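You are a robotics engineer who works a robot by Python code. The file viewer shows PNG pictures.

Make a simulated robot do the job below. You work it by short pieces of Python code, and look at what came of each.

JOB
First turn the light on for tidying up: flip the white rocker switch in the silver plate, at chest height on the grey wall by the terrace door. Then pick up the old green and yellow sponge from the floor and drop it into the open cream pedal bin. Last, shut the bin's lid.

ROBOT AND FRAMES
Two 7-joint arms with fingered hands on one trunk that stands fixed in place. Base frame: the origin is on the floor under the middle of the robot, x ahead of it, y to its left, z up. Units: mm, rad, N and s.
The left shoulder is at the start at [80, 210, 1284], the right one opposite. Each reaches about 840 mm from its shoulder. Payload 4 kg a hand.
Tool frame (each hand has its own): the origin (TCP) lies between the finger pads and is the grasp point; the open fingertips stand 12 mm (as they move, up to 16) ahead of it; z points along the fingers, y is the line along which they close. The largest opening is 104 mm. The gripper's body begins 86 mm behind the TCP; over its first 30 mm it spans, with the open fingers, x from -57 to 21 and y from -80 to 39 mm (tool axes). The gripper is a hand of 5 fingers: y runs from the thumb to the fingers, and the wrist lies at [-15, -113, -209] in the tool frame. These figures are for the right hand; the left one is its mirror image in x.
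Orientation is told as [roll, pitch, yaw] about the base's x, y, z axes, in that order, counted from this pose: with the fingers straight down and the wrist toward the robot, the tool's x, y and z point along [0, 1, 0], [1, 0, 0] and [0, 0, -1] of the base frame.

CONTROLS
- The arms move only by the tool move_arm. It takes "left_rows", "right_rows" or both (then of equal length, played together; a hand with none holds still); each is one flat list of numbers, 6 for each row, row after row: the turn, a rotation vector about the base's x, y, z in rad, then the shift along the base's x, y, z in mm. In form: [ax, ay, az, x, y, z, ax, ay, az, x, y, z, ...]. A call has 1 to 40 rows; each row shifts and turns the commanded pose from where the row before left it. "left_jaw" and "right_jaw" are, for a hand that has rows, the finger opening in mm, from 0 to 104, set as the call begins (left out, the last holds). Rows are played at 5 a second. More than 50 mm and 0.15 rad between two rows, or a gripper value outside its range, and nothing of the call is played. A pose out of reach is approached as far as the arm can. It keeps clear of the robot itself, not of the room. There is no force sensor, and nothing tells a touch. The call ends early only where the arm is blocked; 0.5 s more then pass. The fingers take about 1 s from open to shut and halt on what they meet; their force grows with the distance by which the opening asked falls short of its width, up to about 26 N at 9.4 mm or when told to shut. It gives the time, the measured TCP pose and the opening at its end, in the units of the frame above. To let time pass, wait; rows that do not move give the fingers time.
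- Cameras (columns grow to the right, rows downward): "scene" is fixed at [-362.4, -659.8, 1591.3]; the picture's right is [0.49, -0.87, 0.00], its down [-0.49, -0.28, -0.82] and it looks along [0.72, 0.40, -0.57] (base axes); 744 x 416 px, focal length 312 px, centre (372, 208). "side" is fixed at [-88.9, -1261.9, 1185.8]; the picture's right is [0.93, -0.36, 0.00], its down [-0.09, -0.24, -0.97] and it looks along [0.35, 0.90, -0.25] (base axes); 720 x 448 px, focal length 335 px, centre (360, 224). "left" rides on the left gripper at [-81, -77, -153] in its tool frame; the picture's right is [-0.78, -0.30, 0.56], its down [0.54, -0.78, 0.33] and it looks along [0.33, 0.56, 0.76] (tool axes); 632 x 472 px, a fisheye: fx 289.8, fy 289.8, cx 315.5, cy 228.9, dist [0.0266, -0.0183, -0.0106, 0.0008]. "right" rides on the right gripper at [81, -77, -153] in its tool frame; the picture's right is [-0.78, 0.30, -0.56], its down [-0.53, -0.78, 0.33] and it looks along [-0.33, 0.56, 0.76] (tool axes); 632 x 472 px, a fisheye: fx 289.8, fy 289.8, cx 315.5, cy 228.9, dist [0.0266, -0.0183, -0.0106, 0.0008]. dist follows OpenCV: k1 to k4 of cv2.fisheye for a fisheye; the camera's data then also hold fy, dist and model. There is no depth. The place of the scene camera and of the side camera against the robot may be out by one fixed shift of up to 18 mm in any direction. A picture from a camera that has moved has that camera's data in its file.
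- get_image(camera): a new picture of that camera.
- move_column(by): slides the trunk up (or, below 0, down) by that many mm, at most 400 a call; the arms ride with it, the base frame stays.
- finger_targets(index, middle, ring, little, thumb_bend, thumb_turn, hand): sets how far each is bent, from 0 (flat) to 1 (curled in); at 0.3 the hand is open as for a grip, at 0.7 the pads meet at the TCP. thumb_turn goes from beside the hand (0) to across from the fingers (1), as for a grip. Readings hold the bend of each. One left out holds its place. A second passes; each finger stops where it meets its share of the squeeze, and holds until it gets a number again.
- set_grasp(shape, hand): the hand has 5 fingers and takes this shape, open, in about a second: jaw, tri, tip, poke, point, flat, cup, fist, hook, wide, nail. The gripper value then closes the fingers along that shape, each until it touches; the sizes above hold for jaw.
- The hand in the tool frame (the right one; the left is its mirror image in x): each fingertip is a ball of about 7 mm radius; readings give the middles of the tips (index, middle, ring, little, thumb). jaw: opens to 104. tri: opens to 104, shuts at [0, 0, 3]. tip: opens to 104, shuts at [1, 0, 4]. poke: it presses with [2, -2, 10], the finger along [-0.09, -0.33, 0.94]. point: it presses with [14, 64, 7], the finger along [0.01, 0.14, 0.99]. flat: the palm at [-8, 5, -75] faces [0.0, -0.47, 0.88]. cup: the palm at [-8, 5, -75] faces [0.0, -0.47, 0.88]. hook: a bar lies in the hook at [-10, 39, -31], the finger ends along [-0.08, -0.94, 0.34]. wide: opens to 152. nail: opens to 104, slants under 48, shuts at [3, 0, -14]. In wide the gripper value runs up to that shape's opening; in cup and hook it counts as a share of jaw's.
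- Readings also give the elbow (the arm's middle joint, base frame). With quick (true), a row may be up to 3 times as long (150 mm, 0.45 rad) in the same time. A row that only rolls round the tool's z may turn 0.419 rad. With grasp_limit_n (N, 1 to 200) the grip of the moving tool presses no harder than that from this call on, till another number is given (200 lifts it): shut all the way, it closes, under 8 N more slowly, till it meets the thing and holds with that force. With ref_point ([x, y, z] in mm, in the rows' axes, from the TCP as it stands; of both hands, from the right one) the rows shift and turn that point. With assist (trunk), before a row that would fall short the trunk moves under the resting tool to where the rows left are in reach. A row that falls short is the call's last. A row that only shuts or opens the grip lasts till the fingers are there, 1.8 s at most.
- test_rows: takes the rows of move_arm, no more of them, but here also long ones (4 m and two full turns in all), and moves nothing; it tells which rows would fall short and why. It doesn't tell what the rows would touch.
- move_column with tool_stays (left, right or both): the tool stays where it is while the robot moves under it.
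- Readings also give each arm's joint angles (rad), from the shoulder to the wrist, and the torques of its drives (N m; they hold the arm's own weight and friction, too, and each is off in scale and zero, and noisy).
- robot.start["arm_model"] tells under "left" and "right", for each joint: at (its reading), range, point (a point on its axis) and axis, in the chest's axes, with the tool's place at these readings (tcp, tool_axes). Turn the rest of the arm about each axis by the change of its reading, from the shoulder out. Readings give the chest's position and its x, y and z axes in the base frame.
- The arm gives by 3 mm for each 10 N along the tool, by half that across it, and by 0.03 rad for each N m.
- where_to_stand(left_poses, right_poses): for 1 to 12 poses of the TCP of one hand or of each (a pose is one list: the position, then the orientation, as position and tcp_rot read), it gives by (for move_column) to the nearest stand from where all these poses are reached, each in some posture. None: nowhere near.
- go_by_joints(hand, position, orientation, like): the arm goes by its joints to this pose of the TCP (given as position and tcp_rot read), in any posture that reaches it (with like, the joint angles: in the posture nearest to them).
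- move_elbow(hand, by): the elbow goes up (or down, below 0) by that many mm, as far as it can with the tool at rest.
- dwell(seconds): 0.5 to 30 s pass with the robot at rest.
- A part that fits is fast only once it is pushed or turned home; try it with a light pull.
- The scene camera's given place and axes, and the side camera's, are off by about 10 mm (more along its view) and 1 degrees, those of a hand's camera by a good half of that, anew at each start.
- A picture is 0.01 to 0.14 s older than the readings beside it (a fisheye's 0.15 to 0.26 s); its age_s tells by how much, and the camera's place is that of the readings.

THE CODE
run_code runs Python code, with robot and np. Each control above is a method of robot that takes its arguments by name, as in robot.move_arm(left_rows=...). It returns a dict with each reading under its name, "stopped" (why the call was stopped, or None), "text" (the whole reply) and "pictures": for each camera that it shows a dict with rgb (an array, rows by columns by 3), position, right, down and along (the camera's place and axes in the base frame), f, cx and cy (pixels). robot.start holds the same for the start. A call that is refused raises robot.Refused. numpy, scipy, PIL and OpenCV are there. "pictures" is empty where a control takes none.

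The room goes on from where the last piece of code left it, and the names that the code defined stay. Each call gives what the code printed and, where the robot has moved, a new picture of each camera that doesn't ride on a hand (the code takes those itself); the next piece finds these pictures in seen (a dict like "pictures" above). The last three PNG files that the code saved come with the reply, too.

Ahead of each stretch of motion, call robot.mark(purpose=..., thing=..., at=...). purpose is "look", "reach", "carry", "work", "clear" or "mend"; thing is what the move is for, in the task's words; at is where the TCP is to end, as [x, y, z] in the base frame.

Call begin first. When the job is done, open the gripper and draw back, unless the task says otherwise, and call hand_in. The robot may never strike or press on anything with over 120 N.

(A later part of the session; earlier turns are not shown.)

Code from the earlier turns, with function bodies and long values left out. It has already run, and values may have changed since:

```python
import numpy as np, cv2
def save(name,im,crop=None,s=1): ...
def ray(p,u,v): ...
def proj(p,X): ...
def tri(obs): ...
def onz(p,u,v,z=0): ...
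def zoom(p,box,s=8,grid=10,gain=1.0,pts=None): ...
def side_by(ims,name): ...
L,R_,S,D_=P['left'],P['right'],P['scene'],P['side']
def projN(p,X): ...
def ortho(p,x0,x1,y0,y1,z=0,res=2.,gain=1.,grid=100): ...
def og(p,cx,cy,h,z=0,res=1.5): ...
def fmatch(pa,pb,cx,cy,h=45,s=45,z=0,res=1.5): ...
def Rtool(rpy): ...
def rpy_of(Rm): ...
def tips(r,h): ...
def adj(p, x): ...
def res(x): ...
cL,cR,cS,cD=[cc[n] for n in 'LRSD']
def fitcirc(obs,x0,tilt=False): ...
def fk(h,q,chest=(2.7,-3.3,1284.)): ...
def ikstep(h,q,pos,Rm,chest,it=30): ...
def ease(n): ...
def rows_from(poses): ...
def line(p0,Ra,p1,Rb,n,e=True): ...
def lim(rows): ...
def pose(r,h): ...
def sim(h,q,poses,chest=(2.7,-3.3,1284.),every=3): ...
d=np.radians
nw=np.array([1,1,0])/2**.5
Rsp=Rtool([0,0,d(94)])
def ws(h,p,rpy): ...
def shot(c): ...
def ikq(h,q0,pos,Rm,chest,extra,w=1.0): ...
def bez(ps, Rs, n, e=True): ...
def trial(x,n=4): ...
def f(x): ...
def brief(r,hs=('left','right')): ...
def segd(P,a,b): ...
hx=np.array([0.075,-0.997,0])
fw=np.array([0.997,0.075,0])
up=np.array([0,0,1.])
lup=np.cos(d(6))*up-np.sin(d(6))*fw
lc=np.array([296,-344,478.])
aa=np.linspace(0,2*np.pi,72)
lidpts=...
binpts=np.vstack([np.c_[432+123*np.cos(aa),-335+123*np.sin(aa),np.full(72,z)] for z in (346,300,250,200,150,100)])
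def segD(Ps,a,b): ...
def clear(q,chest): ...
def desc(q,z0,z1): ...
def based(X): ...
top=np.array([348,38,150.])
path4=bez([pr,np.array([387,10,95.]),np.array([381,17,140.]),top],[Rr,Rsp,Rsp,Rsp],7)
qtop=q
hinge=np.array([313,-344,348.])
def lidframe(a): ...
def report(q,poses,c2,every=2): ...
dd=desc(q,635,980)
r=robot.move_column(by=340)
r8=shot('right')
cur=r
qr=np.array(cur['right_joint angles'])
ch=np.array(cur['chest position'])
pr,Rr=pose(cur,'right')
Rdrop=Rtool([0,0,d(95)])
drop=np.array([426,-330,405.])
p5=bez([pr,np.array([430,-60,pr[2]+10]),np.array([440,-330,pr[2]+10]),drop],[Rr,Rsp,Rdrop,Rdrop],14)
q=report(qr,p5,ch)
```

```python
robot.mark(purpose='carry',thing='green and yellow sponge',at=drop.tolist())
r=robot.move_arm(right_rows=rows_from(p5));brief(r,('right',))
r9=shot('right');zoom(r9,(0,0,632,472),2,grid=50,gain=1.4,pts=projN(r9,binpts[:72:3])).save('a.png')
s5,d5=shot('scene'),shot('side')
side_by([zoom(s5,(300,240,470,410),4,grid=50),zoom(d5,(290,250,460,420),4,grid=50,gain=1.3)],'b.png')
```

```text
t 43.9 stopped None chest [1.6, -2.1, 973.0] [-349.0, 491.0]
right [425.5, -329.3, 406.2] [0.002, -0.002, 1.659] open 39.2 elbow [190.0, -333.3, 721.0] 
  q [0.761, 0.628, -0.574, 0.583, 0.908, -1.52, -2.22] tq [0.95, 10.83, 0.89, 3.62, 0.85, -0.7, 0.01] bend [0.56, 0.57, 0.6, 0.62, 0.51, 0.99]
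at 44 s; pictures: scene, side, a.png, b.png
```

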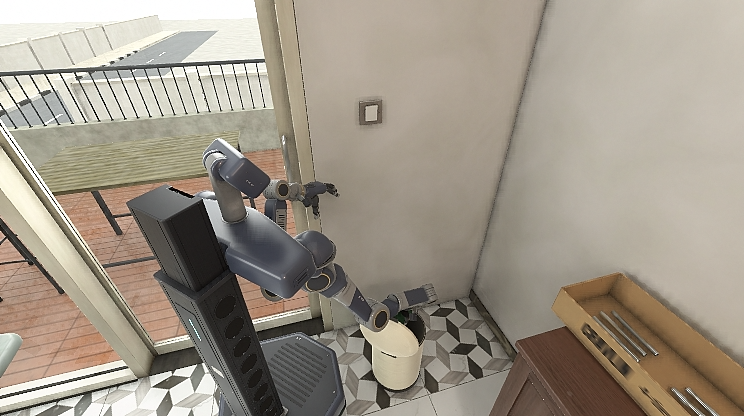

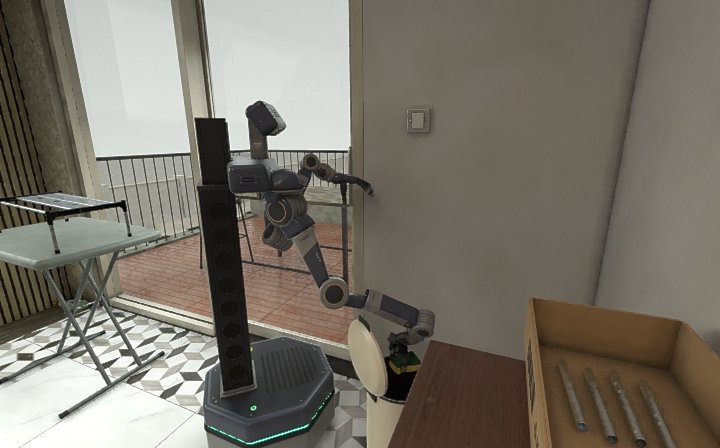

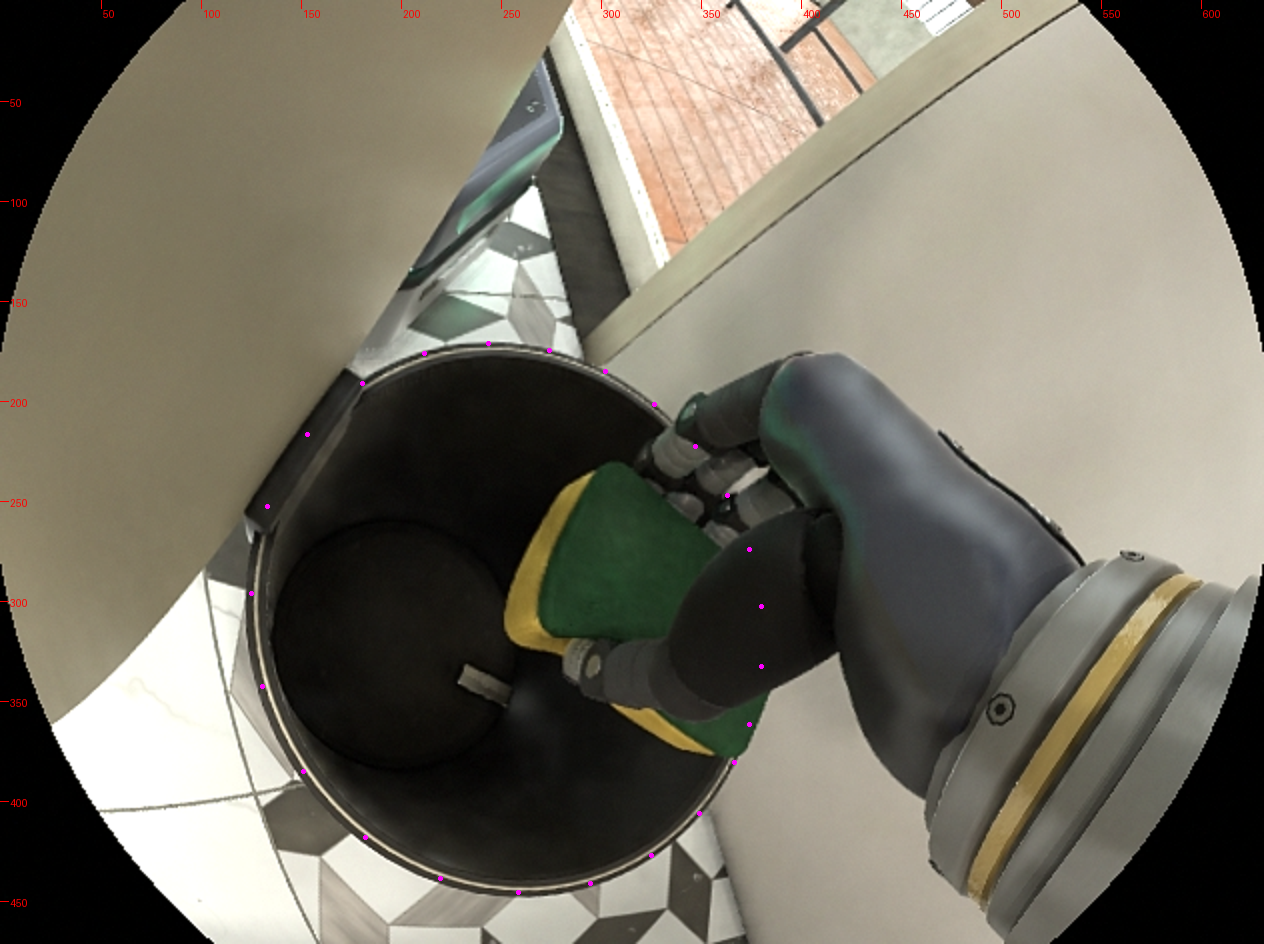

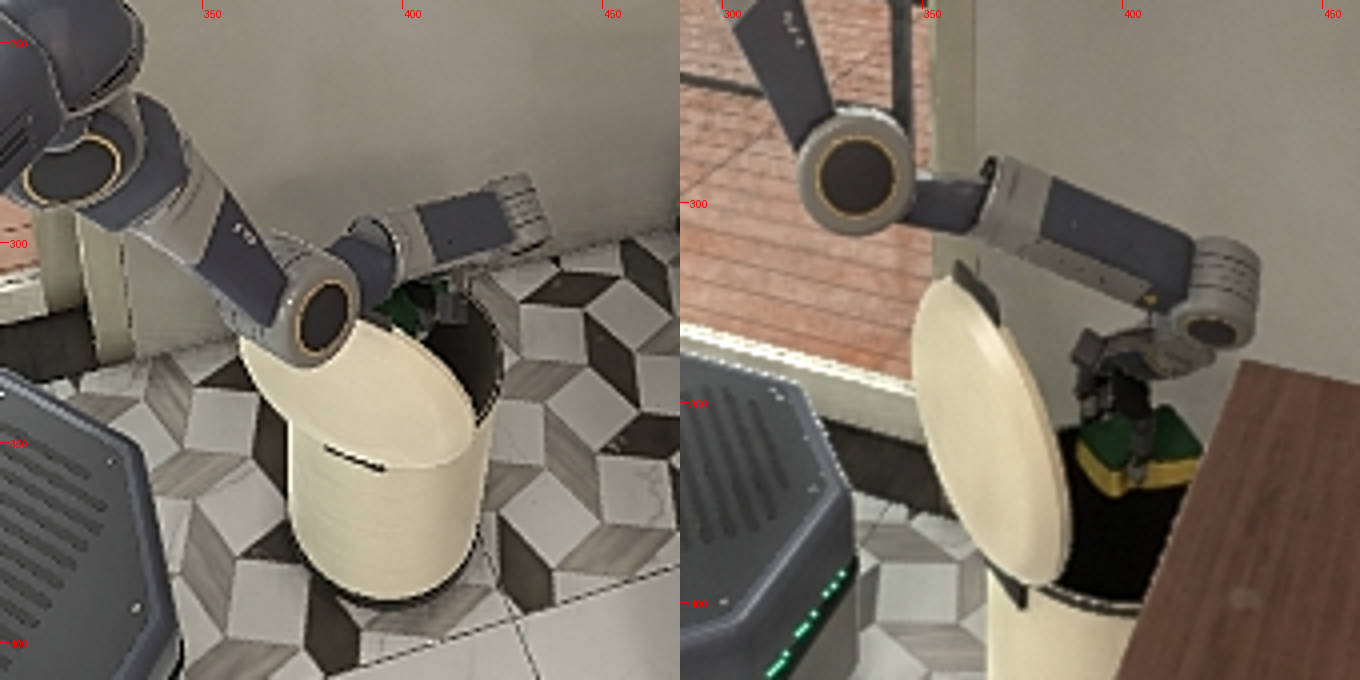

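```python
robot.mark(purpose='clear',thing='green and yellow sponge',at=drop.tolist())
r=robot.move_arm(right_rows=[0.]*6,right_jaw=104,grasp_limit_n=200);brief(r,('right',))
r10=shot('right');zoom(r10,(0,100,450,472),3,grid=50,gain=1.8).save('a.png')
```

```text
t 45.2 stopped None chest [1.6, -2.1, 973.0] [-349.0, 491.0]
right [425.5, -328.8, 406.2] [0.002, -0.004, 1.659] open 103.8 elbow [190.0, -333.3, 721.0] 
  q [0.759, 0.627, -0.574, 0.585, 0.908, -1.52, -2.22] tq [0.89, 11.38, 1.02, 3.26, 0.89, -0.66, 0.01] bend [0.3, 0.3, 0.3, 0.33, 0.33, 0.97]
at 45 s; pictures: scene, side, a.png
```

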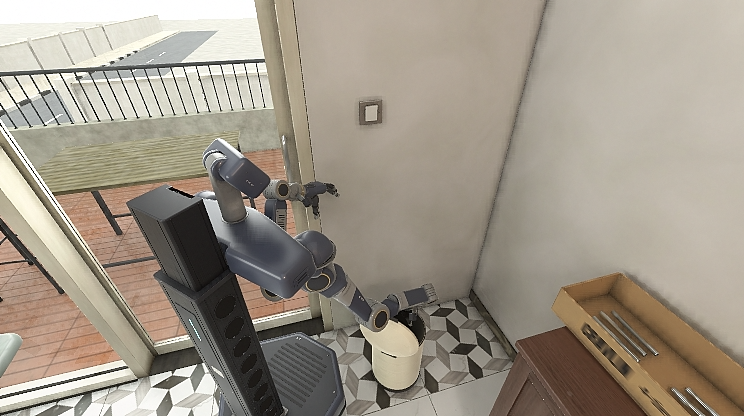

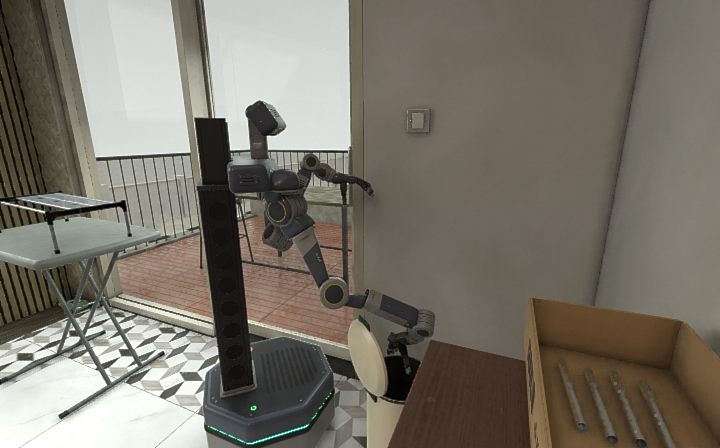

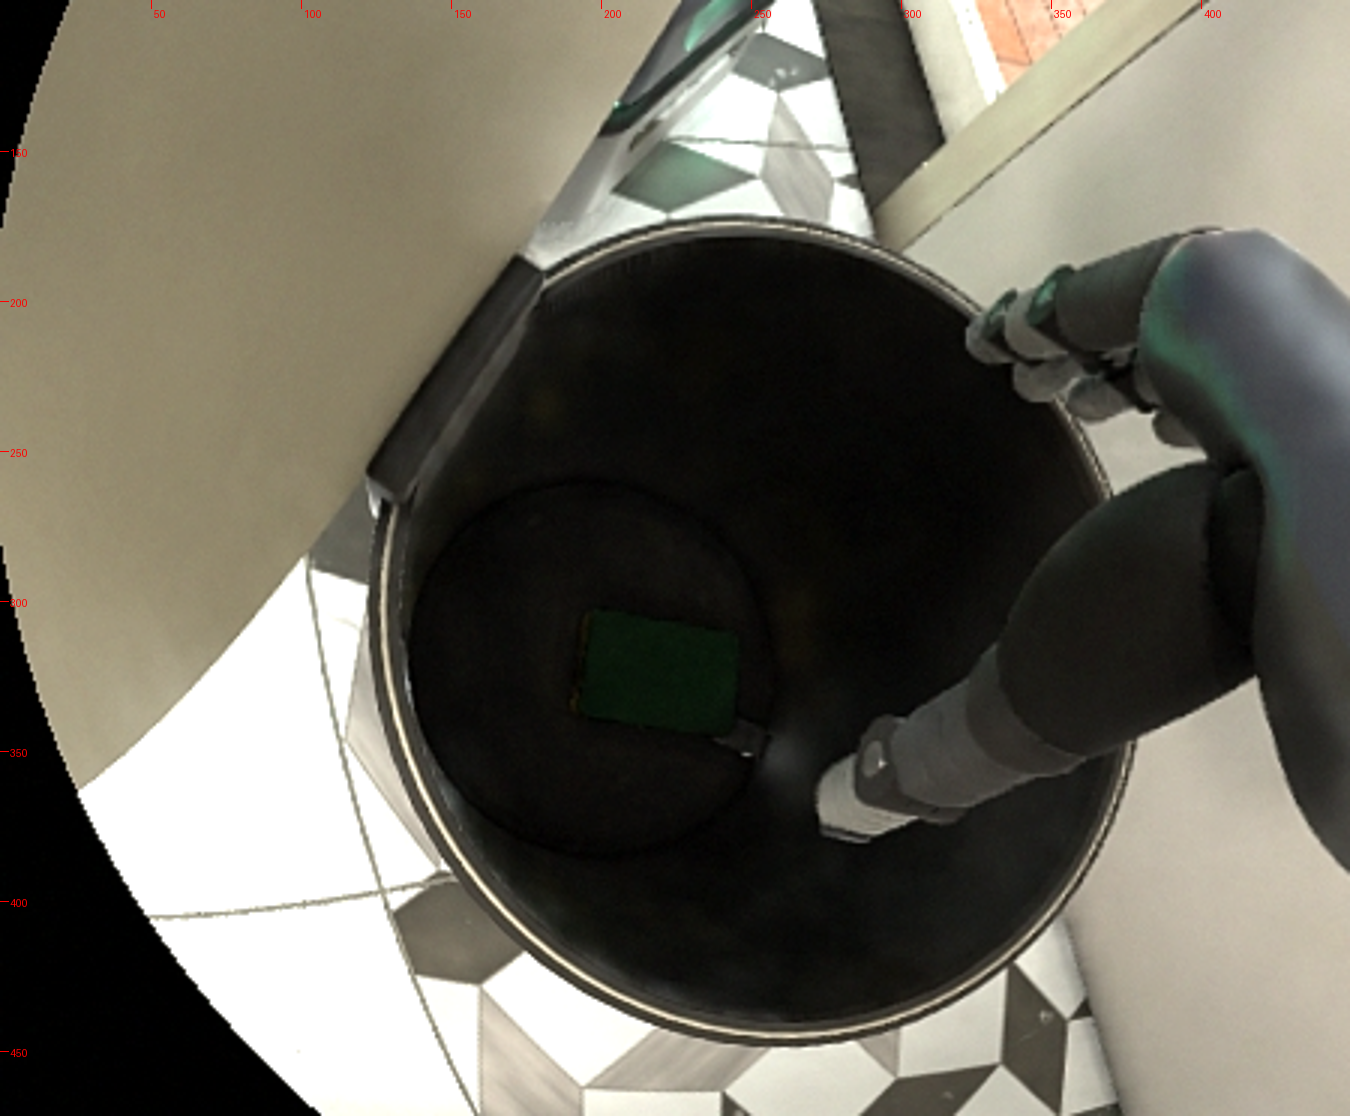

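```python
cur=r;qr=np.array(cur['right_joint angles']);ch=np.array(cur['chest position']);pr,Rr=pose(cur,'right')
print('hinge',onz(r10,174,184,350),onz(r10,121.5,256,350))
d6,s6=shot('side'),shot('scene')
circ=lambda o,k:lc+k*(np.outer(np.cos(aa),hx)+np.outer(np.sin(aa),lup))+o*np.cross(lup,hx)*np.sign(np.cross(lup,hx)@fw)
side_by([zoom(d6,(335,305,405,405),9,grid=10,pts=projN(d6,circ(-18,118)[::2])),zoom(cR,(90,305,180,370),9,grid=10,pts=projN(cR,circ(-18,118)[::2]))],'a.png')
hinge=np.array([311,-344,349.])
TH=np.array([0,-59.5,2.])
def pushpose(a,off,yaw,rho=222):
    u,nn=lidframe(d(a));Rm=Rtool([0,d(-14-12*(96-a)/96),d(yaw)])
    return (hinge+rho*u+off*nn-Rm@TH,Rm)
hpts=np.array([[0,-59.5,2],[0,-58,-25],[6,58.5,3],[-11,59,4],[-28,59,0],[-43,57,-19],[0,-50,-60]])
for yaw in (20,35):
    pb,Rb=pushpose(96,42,yaw)
    p6=bez([pr,np.array([445,-335,690.]),np.array([pb[0]+5,pb[1],760.]),np.array([pb[0]-8,pb[1],660.]),pb],[Rr,Rtool([0,d(-8),d(85)]),Rb,Rb,Rb],16)
    print(yaw,pb);q=report(qr,p6,ch,3)
    print('fingers',[round(min(np.linalg.norm(lidpts-X,axis=1).min() for X in p+hpts@Rm.T)-9) for p,Rm in p6])
    print([np.round(p+Rm@TH).tolist() for p,Rm in p6[8:]])
    p7=[(pb,Rb)]+[pushpose(a,27,yaw) for a in np.linspace(94,0,15)]
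    q=report(q,p7,ch,5)
    print(lim(rows_from(p6)),lim(rows_from(p7)),robot.test_rows(right_rows=rows_from(p6)+rows_from(p7))['text'])
```

```text
hinge [ 304.5 -308.3  350. ] [ 310.  -380.4  350. ]
20 [ 300.  -329.3  581.7]
   [ 425.5 -328.8  406.2] [0.75, 0.64, -0.57, 0.55, 0.92, -1.51, -2.23] [ 193.4 -330.4  723.3] 36 142 e0.000
   [ 420.7 -331.1  540.4] [0.94, 0.53, -0.5, 1.14, 0.94, -1.85, -1.84] [ 153.3 -326.3  706.8] 80 263 e0.000
   [ 379.8 -331.4  654.7] [1.08, 0.38, -0.33, 1.69, 1.03, -2.0, -1.34] [ 117.5 -295.1  688.1] 112 329 e0.000
   [ 328.4 -330.3  684.1] [1.23, 0.13, -0.19, 2.06, 1.0, -1.97, -1.1] [  82.6 -229.5  673.7] 128 342 e0.000
   [ 301.6 -329.4  644.5] [1.31, -0.12, -0.12, 2.12, 0.92, -1.84, -1.24] [  62.7 -155.7  678.3] 85 342 e0.000
   [ 299.  -329.3  593.4] [1.32, -0.23, -0.1, 2.01, 0.88, -1.71, -1.41] [  56.  -126.4  685.7] 34 291 e0.000
   [ 300.  -329.3  581.7] [1.32, -0.24, -0.1, 1.98, 0.87, -1.68, -1.44] [  55.1 -123.4  686.6] 22 279 e0.000
fingers [103, 119, 129, 114, 97, 78, 66, 63, 62, 59, 50, 40, 29, 22, 22, 18, 19]
[[300.0, -369.0, 670.0], [281.0, -362.0, 669.0], [265.0, -357.0, 660.0], [255.0, -353.0, 646.0], [248.0, -351.0, 628.0], [245.0, -350.0, 610.0], [245.0, -349.0, 592.0], [245.0, -349.0, 577.0], [246.0, -349.0, 565.0]]
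   [ 300.  -329.3  581.7] [1.32, -0.24, -0.1, 1.98, 0.87, -1.68, -1.44] [  55.1 -123.4  686.6] 22 279 e0.000
   [ 424.9 -320.2  584. ] [1.15, -0.03, -0.38, 1.78, 0.85, -1.33, -1.15] [  61.9 -188.1  674.3] 73 292 e0.000
   [ 531.7 -312.6  518.2] [0.97, 0.21, -0.51, 1.3, 1.04, -0.9, -1.21] [  97.1 -252.8  676.7] 37 216 e0.000
   [ 581.8 -309.4  403.9] [0.66, 0.47, -0.39, 0.52, 1.77, -0.67, -1.97] [ 168.5 -288.1  697.6] -15 94 e0.000
(16, np.float64(0.166), np.float64(48.1)) (15, np.float64(0.015), np.float64(26.1)) every row is in reach
right fingertips at the last pose, as now bent (base frame): [[630.0, -285.0, 428.0], [636.0, -301.0, 427.0], [641.0, -316.0, 431.0], [635.0, -334.0, 445.0], [532.0, -327.0, 377.0]]
35 [ 293.1 -316.   581.7]
   [ 425.5 -328.8  406.2] [0.75, 0.64, -0.57, 0.55, 0.92, -1.51, -2.23] [ 193.4 -330.4  723.3] 36 142 e0.000
   [ 420.  -329.8  540.4] [0.93, 0.54, -0.51, 1.13, 0.94, -1.86, -1.85] [ 155.1 -327.5  707.9] 81 264 e0.000
   [ 376.9 -325.7  654.7] [1.14, 0.42, -0.45, 1.65, 1.1, -2.01, -1.37] [ 115.9 -310.2  692.8] 114 332 e0.013
   [ 322.9 -319.7  684.1] [1.51, 0.22, -0.55, 1.99, 1.13, -2.01, -1.15] [  72.4 -259.2  677.3] 129 345 e0.017
   [ 294.9 -316.6  644.5] [1.69, -0.03, -0.53, 2.04, 0.97, -2.01, -1.35] [  73.  -181.4  674.4] 85 342 e0.015
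   [ 292.1 -316.   593.4] [1.71, -0.15, -0.48, 1.93, 0.86, -1.94, -1.56] [  79.  -148.1  679.4] 34 291 e0.000
   [ 293.1 -316.   581.7] [1.71, -0.16, -0.48, 1.9, 0.84, -1.92, -1.6] [  79.5 -144.4  680.1] 22 279 e0.000
fingers [103, 119, 129, 115, 99, 80, 68, 64, 62, 59, 50, 39, 29, 22, 22, 18, 19]
[[303.0, -367.0, 670.0], [283.0, -361.0, 669.0], [267.0, -356.0, 660.0], [256.0, -353.0, 646.0], [249.0, -351.0, 628.0], [246.0, -349.0, 610.0], [245.0, -349.0, 592.0], [245.0, -349.0, 577.0], [246.0, -349.0, 565.0]]
   [ 293.1 -316.   581.7] [1.71, -0.16, -0.48, 1.9, 0.84, -1.92, -1.6] [  79.5 -144.4  680.1] 22 279 e0.000
   [ 418.1 -307.2  584. ] [1.5, 0.1, -0.77, 1.68, 0.99, -1.49, -1.28] [  66.9 -226.6  673.8] 77 293 e0.000
   [ 525.2 -300.   518.2] [1.16, 0.38, -0.83, 1.17, 1.29, -1.03, -1.38] [ 105.5 -305.3  690. ] 45 215 e0.000
   [ 575.4 -297.2  403.9] [0.63, 0.66, -0.56, 0.21, 1.93, -0.92, -2.14] [ 210.9 -318.8  726.6] 16 94 e0.000
(16, np.float64(0.133), np.float64(48.2)) (15, np.float64(0.015), np.float64(26.1)) every row is in reach
right fingertips at the last pose, as now bent (base frame): [[616.0, -261.0, 428.0], [626.0, -274.0, 427.0], [635.0, -288.0, 431.0], [633.0, -307.0, 445.0], [532.0, -327.0, 377.0]]
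at 45 s; pictures: scene, side, a.png
```

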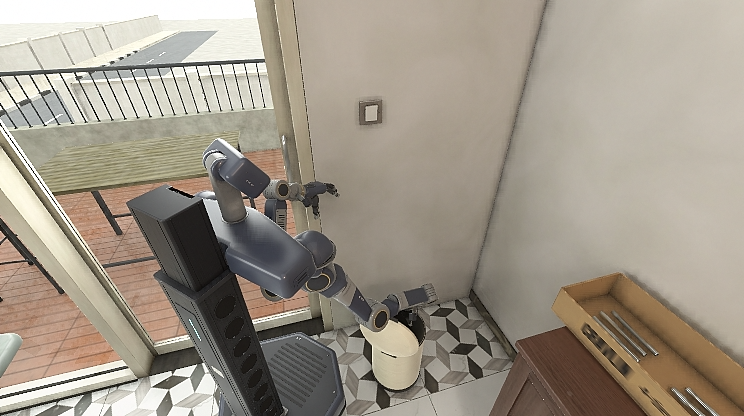

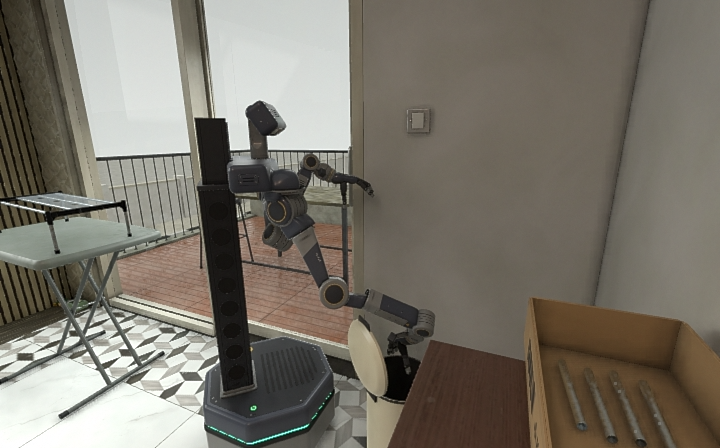

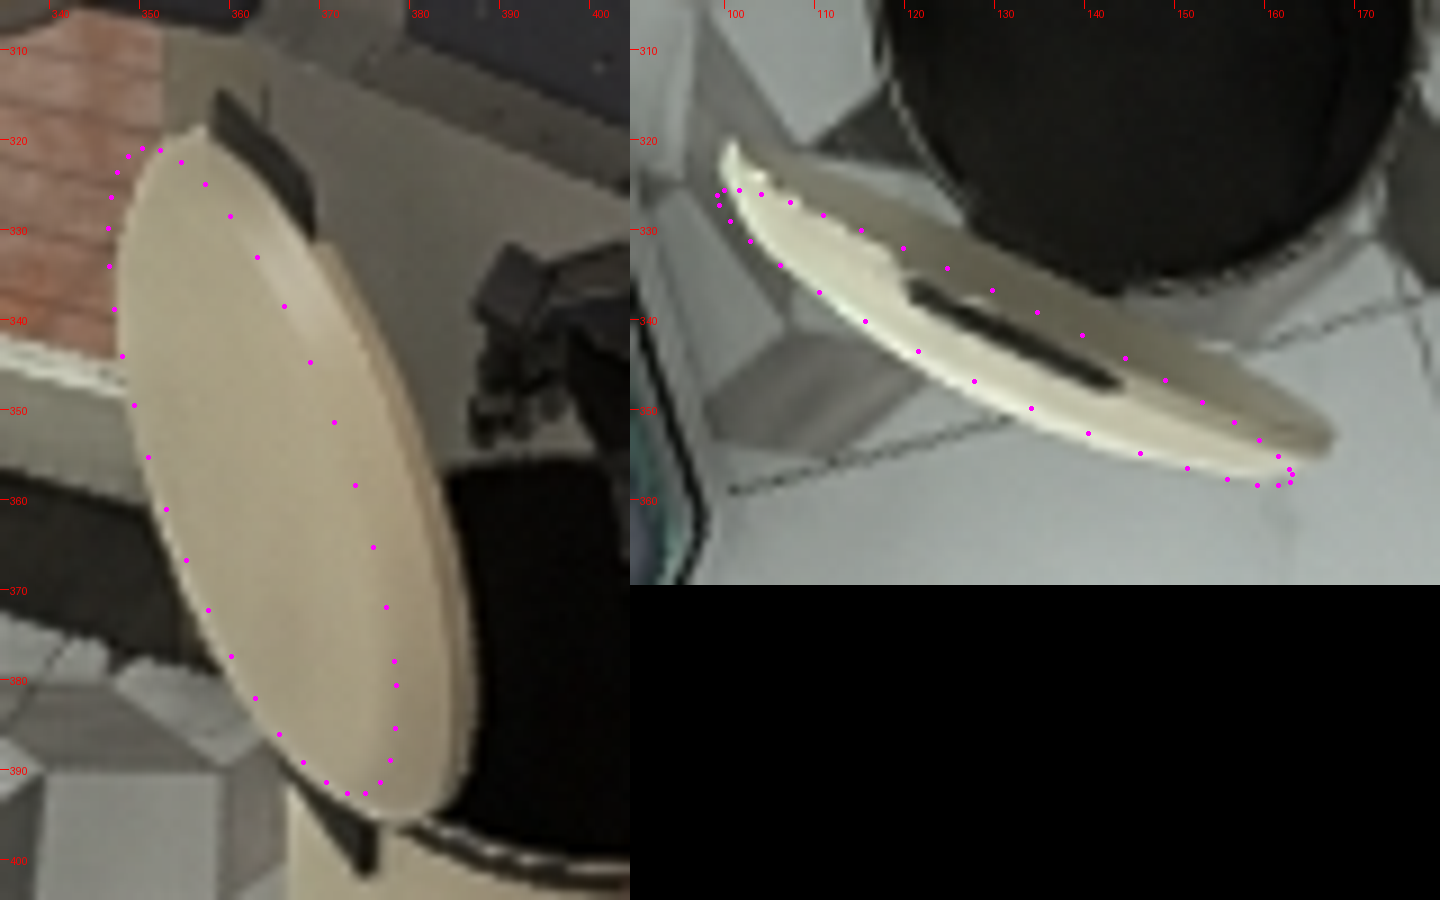

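```python
le=np.array(cur['left_elbow'])
def pushpose(a,off,yaw,rho=208,side=45,p0=-10):
    u,nn=lidframe(d(a));Rm=Rtool([0,d(p0-14*(96-a)/96),d(yaw)])
    return (hinge+side*hx+rho*u+off*nn-Rm@TH,Rm)
def mk6(yaw,side,p0):
    pb,Rb=pushpose(96,43,yaw,side=side,p0=p0)
    return bez([pr,np.array([445,-345,640.]),np.array([pb[0]+15,pb[1],715.]),np.array([pb[0]-12,pb[1],650.]),pb],[Rr,Rtool([0,d(-6),d(80)]),Rb,Rb,Rb],16)
for yaw,sd,p0 in [(20,45,-10),(30,45,-10),(30,45,-15),(20,45,-5),(40,45,-15),(25,55,-12)]:
    p6=mk6(yaw,sd,p0);q=qr.copy();m=999;mq=0;em=0
    for p,Rm in p6:
        q,e=ikstep('right',q,p,Rm,ch);pts=fk('right',q,ch)[2];m=min(m,segd(le,pts[1],pts[3]));mq=min(mq,q[5]);em=max(em,e)
    print(yaw,sd,p0,'left elbow',round(m),'q6',round(mq,2),'err %.3f'%em,'elbow',pts[3],'fingers',min(round(min(np.linalg.norm(lidpts-X,axis=1).min() for X in p+hpts@Rm.T)-9) for p,Rm in p6),lim(rows_from(p6)),[int((p+Rm@TH)[2]) for p,Rm in p6 if 255<(p+Rm@TH)[0]<310])
print('now',segd(le,*fk('right',qr,ch)[2][[1,3]]),'floor',segd(le,*fk('right',qtop,ch)[2][[1,3]]))
```

```text
20 45 -10 left elbow 132 q6 -1.94 err 0.000 elbow [  66.8 -166.2  676.4] fingers 19 (16, np.float64(0.162), np.float64(41.0)) [640, 642, 637, 627]
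30 45 -10 left elbow 140 q6 -2.0 err 0.000 elbow [  70.  -182.1  674.4] fingers 19 (16, np.float64(0.14), np.float64(41.0)) [640, 642, 637, 627]
30 45 -15 left elbow 140 q6 -2.0 err 0.000 elbow [  71.6 -182.4  674.4] fingers 19 (16, np.float64(0.142), np.float64(41.0)) [637, 639, 634, 623]
20 45 -5 left elbow 134 q6 -1.95 err 0.000 elbow [  65.6 -169.9  676. ] fingers 19 (16, np.float64(0.162), np.float64(41.0)) [643, 646, 641, 630]
40 45 -15 left elbow 149 q6 -2.01 err 0.021 elbow [  70.9 -201.3  673.3] fingers 19 (16, np.float64(0.12), np.float64(41.0)) [637, 639, 634, 623]
25 55 -12 left elbow 140 q6 -1.97 err 0.000 elbow [  71.3 -183.4  674.3] fingers 19 (16, np.float64(0.152), np.float64(41.1)) [639, 641, 636, 625]
now 195.84391898718368 floor 164.35163218925211
at 45 s; pictures: none, as the robot has not moved
```

```python
p6=mk6(28,52,-12);rows=rows_from(p6);t=robot.test_rows(right_rows=rows);print(lim(rows),t['text'])
if 'fall short' not in t['text'] and lim(rows)[1]<.15:
    robot.mark(purpose='reach',thing="bin's lid",at=p6[-1][0].tolist())
    r=robot.move_arm(right_rows=rows);brief(r);print(tips(r,'right'))
    r11=shot('right');zoom(r11,(0,0,632,472),2,grid=50,gain=1.2).save('a.png')
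    s5,d5=shot('scene'),shot('side')
    side_by([zoom(s5,(300,240,470,410),4,grid=50),zoom(d5,(290,250,460,420),4,grid=50,gain=1.3)],'b.png')
```

```text
(16, np.float64(0.145), np.float64(41.0)) every row is in reach
right fingertips at the last pose, as now bent (base frame): [[350.0, -341.0, 576.0], [358.0, -356.0, 575.0], [365.0, -370.0, 579.0], [365.0, -387.0, 595.0], [250.0, -401.0, 552.0]]
t 49.0 stopped None chest [1.9, -1.3, 974.2] [-349.0, 491.0]
left [394.1, -20.7, 939.4] [0.001, -0.396, -0.203] open 103.6 elbow [71.6, -57.2, 842.0] 
  q [-1.566, 1.162, 0.651, 2.149, -1.145, -1.6, -0.344] tq [-0.95, 9.62, -2.21, -0.3, 0.59, 1.15, -0.18] bend [0.3, 0.3, 0.3, 0.3, 0.3, 0.97]
right [300.9, -372.4, 567.0] [0.005, -0.202, 0.492] open 103.8 elbow [73.5, -183.5, 674.6] 
  q [1.335, -0.021, -0.117, 1.773, 0.867, -1.799, -1.522] tq [0.83, 4.08, -0.43, 4.14, 1.19, -0.08, 0.01] bend [0.3, 0.3, 0.3, 0.29, 0.3, 0.97]
[[ 349.7 -339.1  576.4]
 [ 357.9 -354.1  575.4]
 [ 365.5 -368.7  579.1]
 [ 368.  -385.7  597.2]
 [ 250.8 -399.7  553.3]]
at 49 s; pictures: scene, side, a.png, b.png
```

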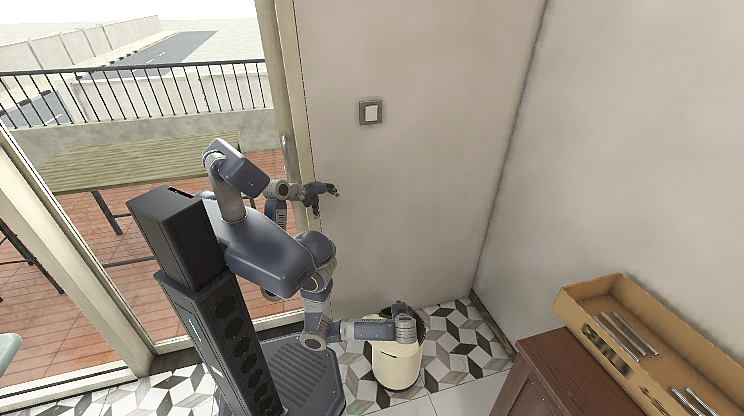

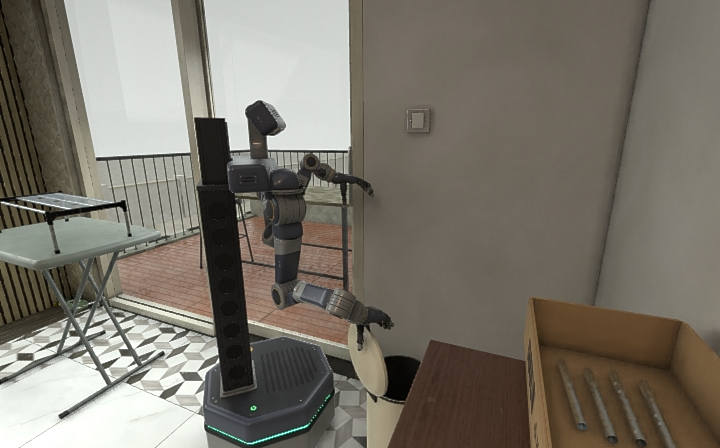

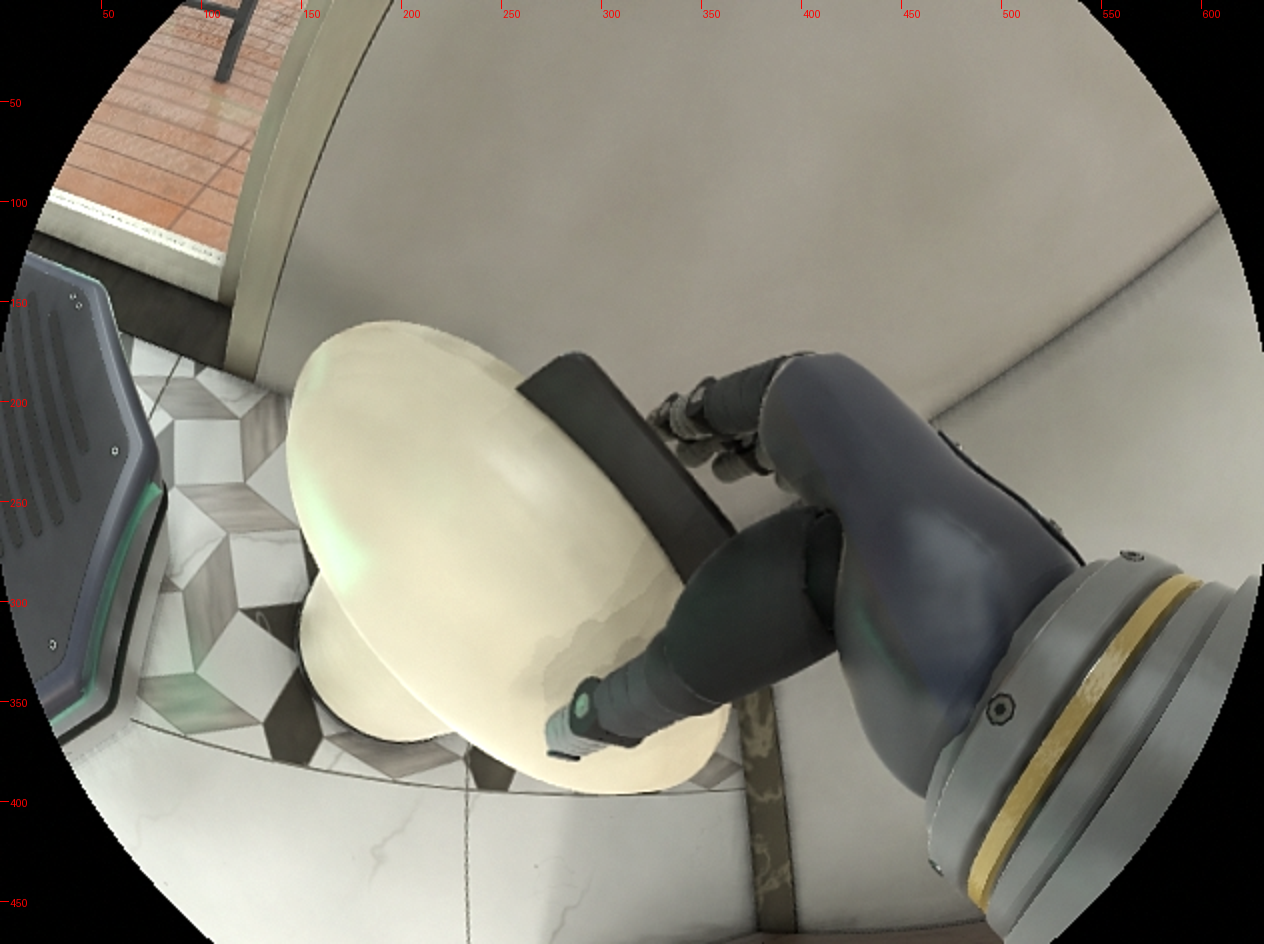

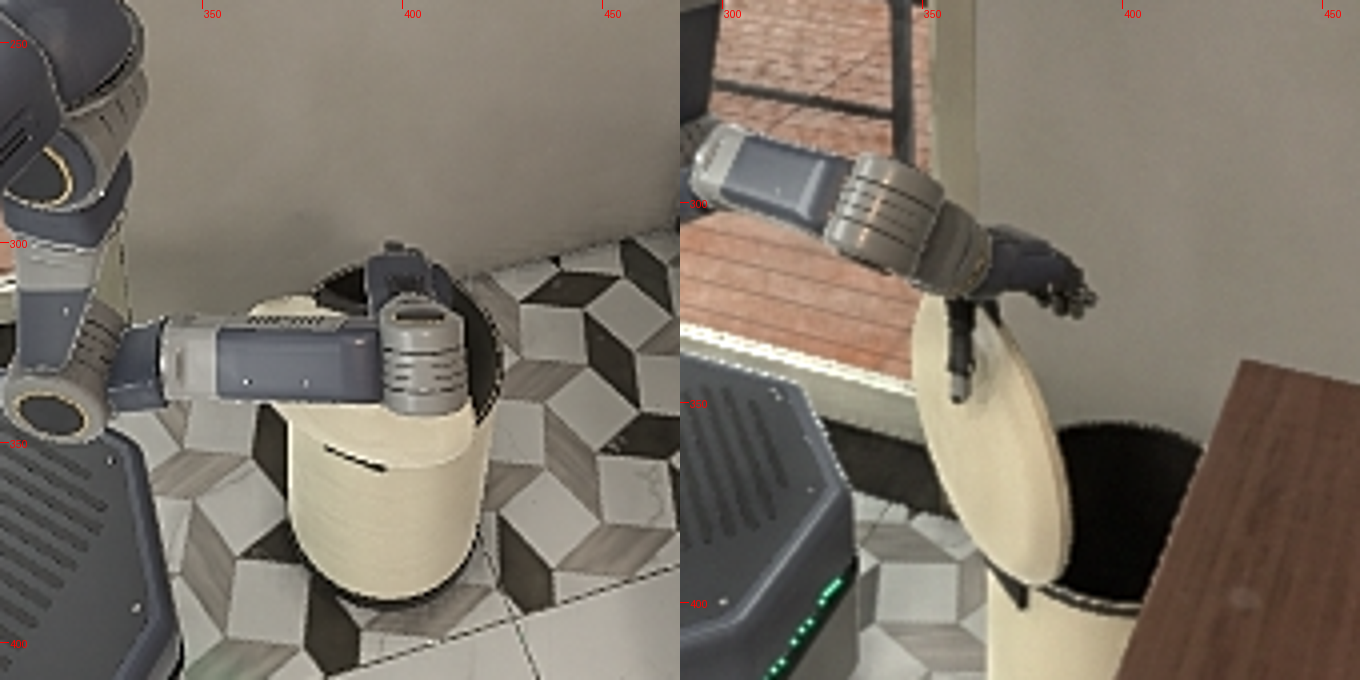

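```python
def pp(a,off=27): return pushpose(a,off,28,side=52-20*(96-a)/96,p0=-12)
p7=[p6[-1]]+[pp(a) for a in (96,93,89,84,79,73,67,62,58)]
rows=rows_from(p7);print(lim(rows))
robot.mark(purpose='work',thing="bin's lid",at=p7[-1][0].tolist())
r=robot.move_arm(right_rows=rows);brief(r,('right',));print(tips(r,'right'))
r11=shot('right');zoom(r11,(0,0,632,472),2,grid=50,gain=1.1).save('a.png')
s5,d5=shot('scene'),shot('side')
side_by([zoom(s5,(300,240,470,410),4,grid=50),zoom(d5,(290,250,460,448),4,grid=50,gain=1.3)],'b.png')
```

```text
(9, np.float64(0.015), np.float64(21.7))
t 51.1 stopped None chest [2.3, -1.4, 974.2] [-349.0, 491.0]
right [450.3, -354.9, 560.3] [0.004, -0.297, 0.493] open 97.3 elbow [95.1, -246.0, 677.0] 
  q [1.054, 0.182, -0.288, 1.504, 0.953, -1.388, -1.293] tq [0.96, 6.11, 0.25, 4.58, 1.26, 0.34, -0.08] bend [0.3, 0.3, 0.3, 0.29, 0.35, 0.97]
[[ 498.1 -322.1  575.3]
 [ 506.4 -337.   574.3]
 [ 513.7 -351.9  577.9]
 [ 514.7 -369.5  595.4]
 [ 400.6 -380.8  541.4]]
at 52 s; pictures: scene, side, a.png, b.png
```

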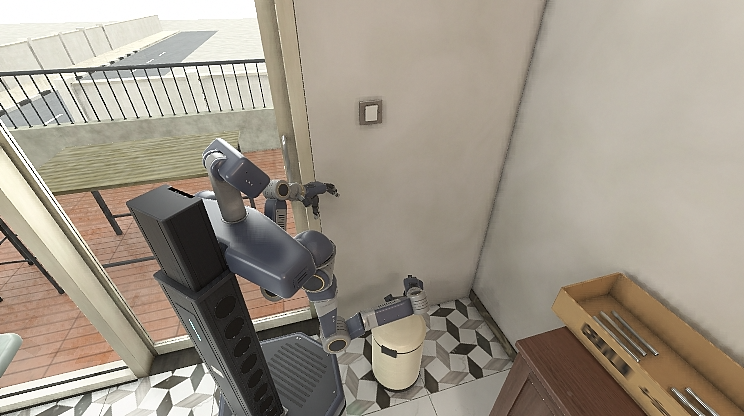

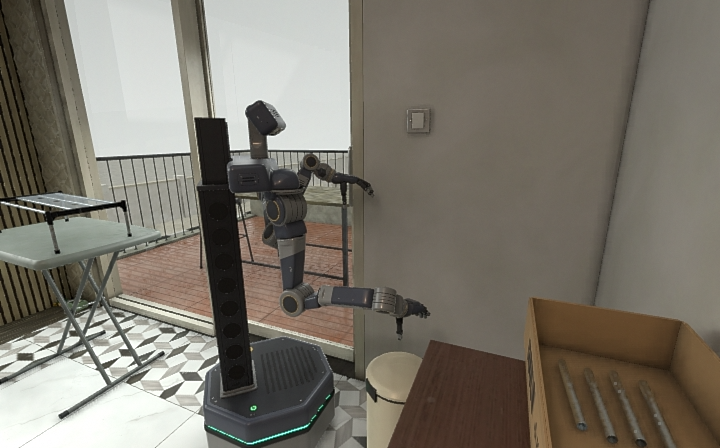

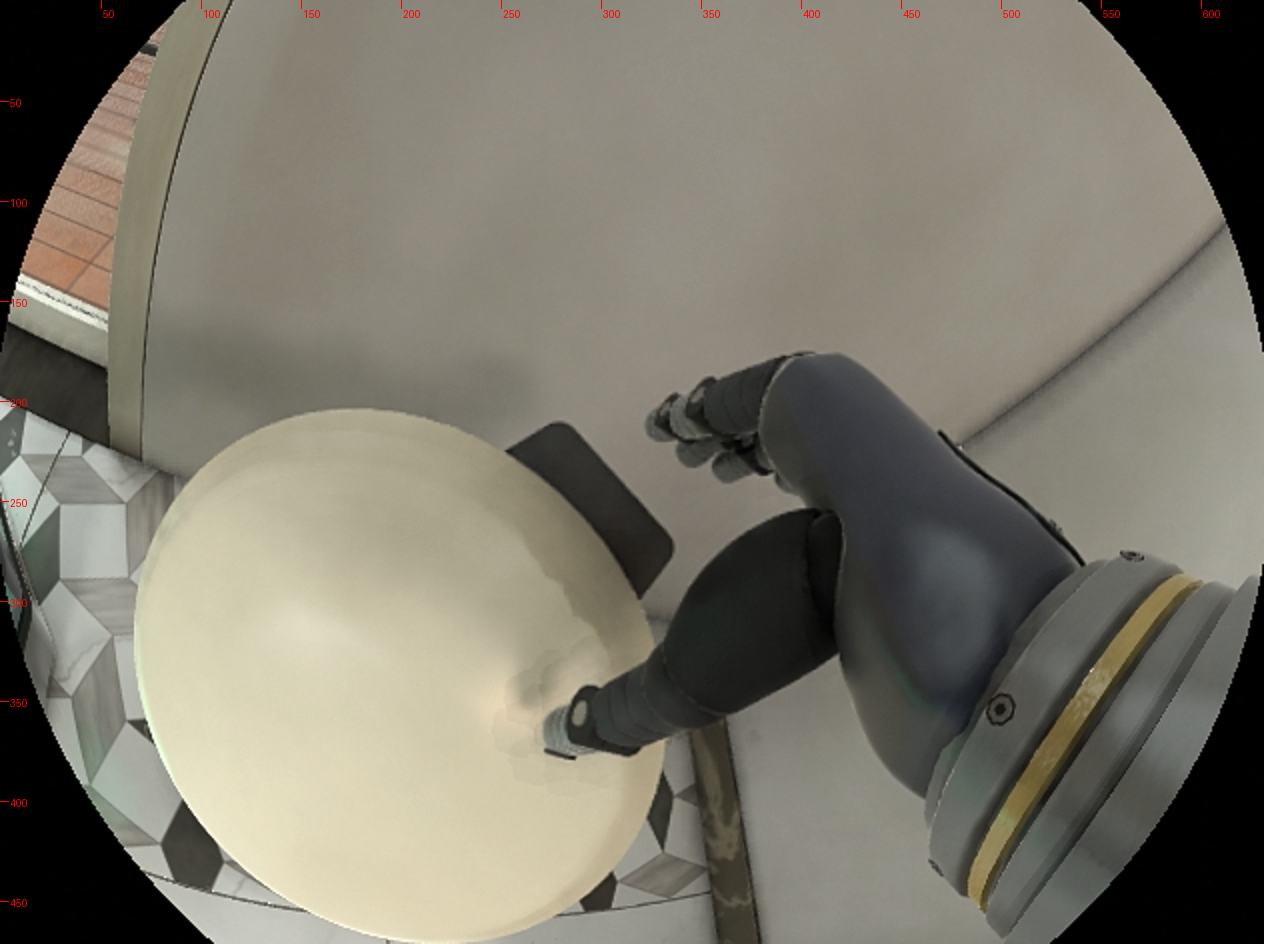

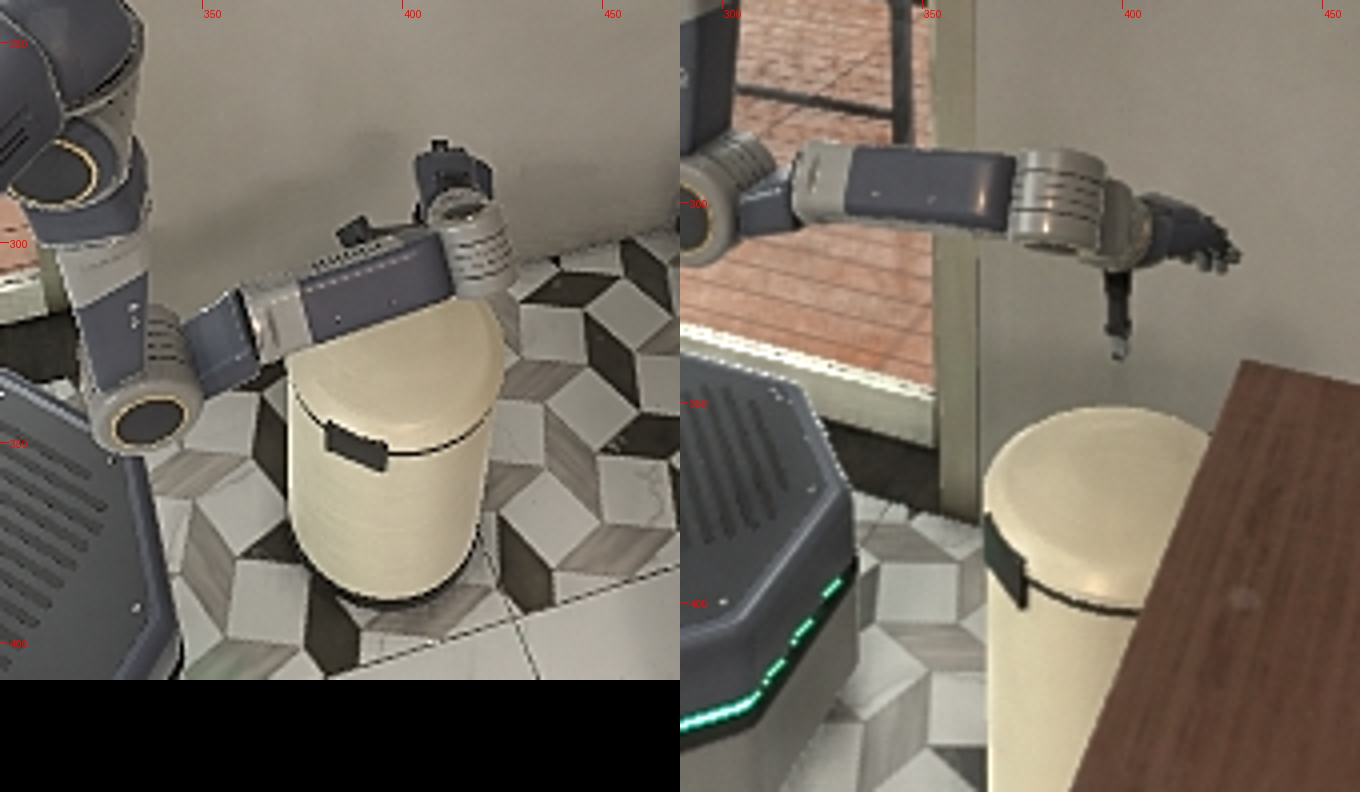

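```python
pr,Rr=pose(r,'right');end=pr+[-40,0,80]
rows=rows_from(line(pr,Rr,end,Rr,4));t=robot.test_rows(right_rows=rows);print(t['text'].split('\n')[0])
robot.mark(purpose='clear',thing="bin's lid",at=end.tolist())
r=robot.move_arm(right_rows=rows,right_jaw=104);brief(r)
r12=shot('right');s5,d5=shot('scene'),shot('side')
ring=np.c_[432+123*np.cos(aa),-335+123*np.sin(aa),np.full(72,350.)][::3]
tab=np.array([hinge+260*fw+s*36.5*hx+[0,0,3] for s in (-1,1)])
zoom(r12,(0,150,400,472),3,grid=50,pts=projN(r12,np.vstack([ring,tab]))).save('a.png')
side_by([zoom(s5,(350,290,440,400),7,grid=50,pts=projN(s5,ring)),zoom(d5,(350,335,440,448),7,grid=50,gain=1.2,pts=projN(d5,ring))],'b.png')
side_by([zoom(S,(350,88,395,133),10),zoom(s5,(350,88,395,133),10),zoom(d5,(395,98,440,143),10,gain=1.3)],'c.png')
print(S['rgb'][20:200,480:720].mean((0,1)),s5['rgb'][20:200,480:720].mean((0,1)))
```

```text
every row is in reach
t 55.2 stopped None chest [2.0, -1.4, 973.9] [-349.0, 491.0]
left [394.1, -20.8, 939.4] [0.001, -0.396, -0.203] open 103.6 elbow [70.9, -57.2, 840.8] 
  q [-1.566, 1.164, 0.649, 2.149, -1.145, -1.602, -0.344] tq [-0.28, 10.06, -2.64, -0.38, 0.51, 1.13, -0.22] bend [0.3, 0.3, 0.3, 0.3, 0.3, 0.97]
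right [409.8, -356.7, 639.6] [0.002, -0.306, 0.489] open 97.3 elbow [90.4, -244.5, 677.9] 
  q [1.18, 0.178, -0.302, 1.784, 0.979, -1.623, -1.134] tq [0.42, 6.72, 0.06, 3.82, 1.25, 0.4, 0.04] bend [0.3, 0.3, 0.3, 0.29, 0.35, 0.97]
[155.5 153.7 144.4] [181.5 174.1 161.3]
at 55 s; pictures: scene, side, a.png, b.png, c.png
```

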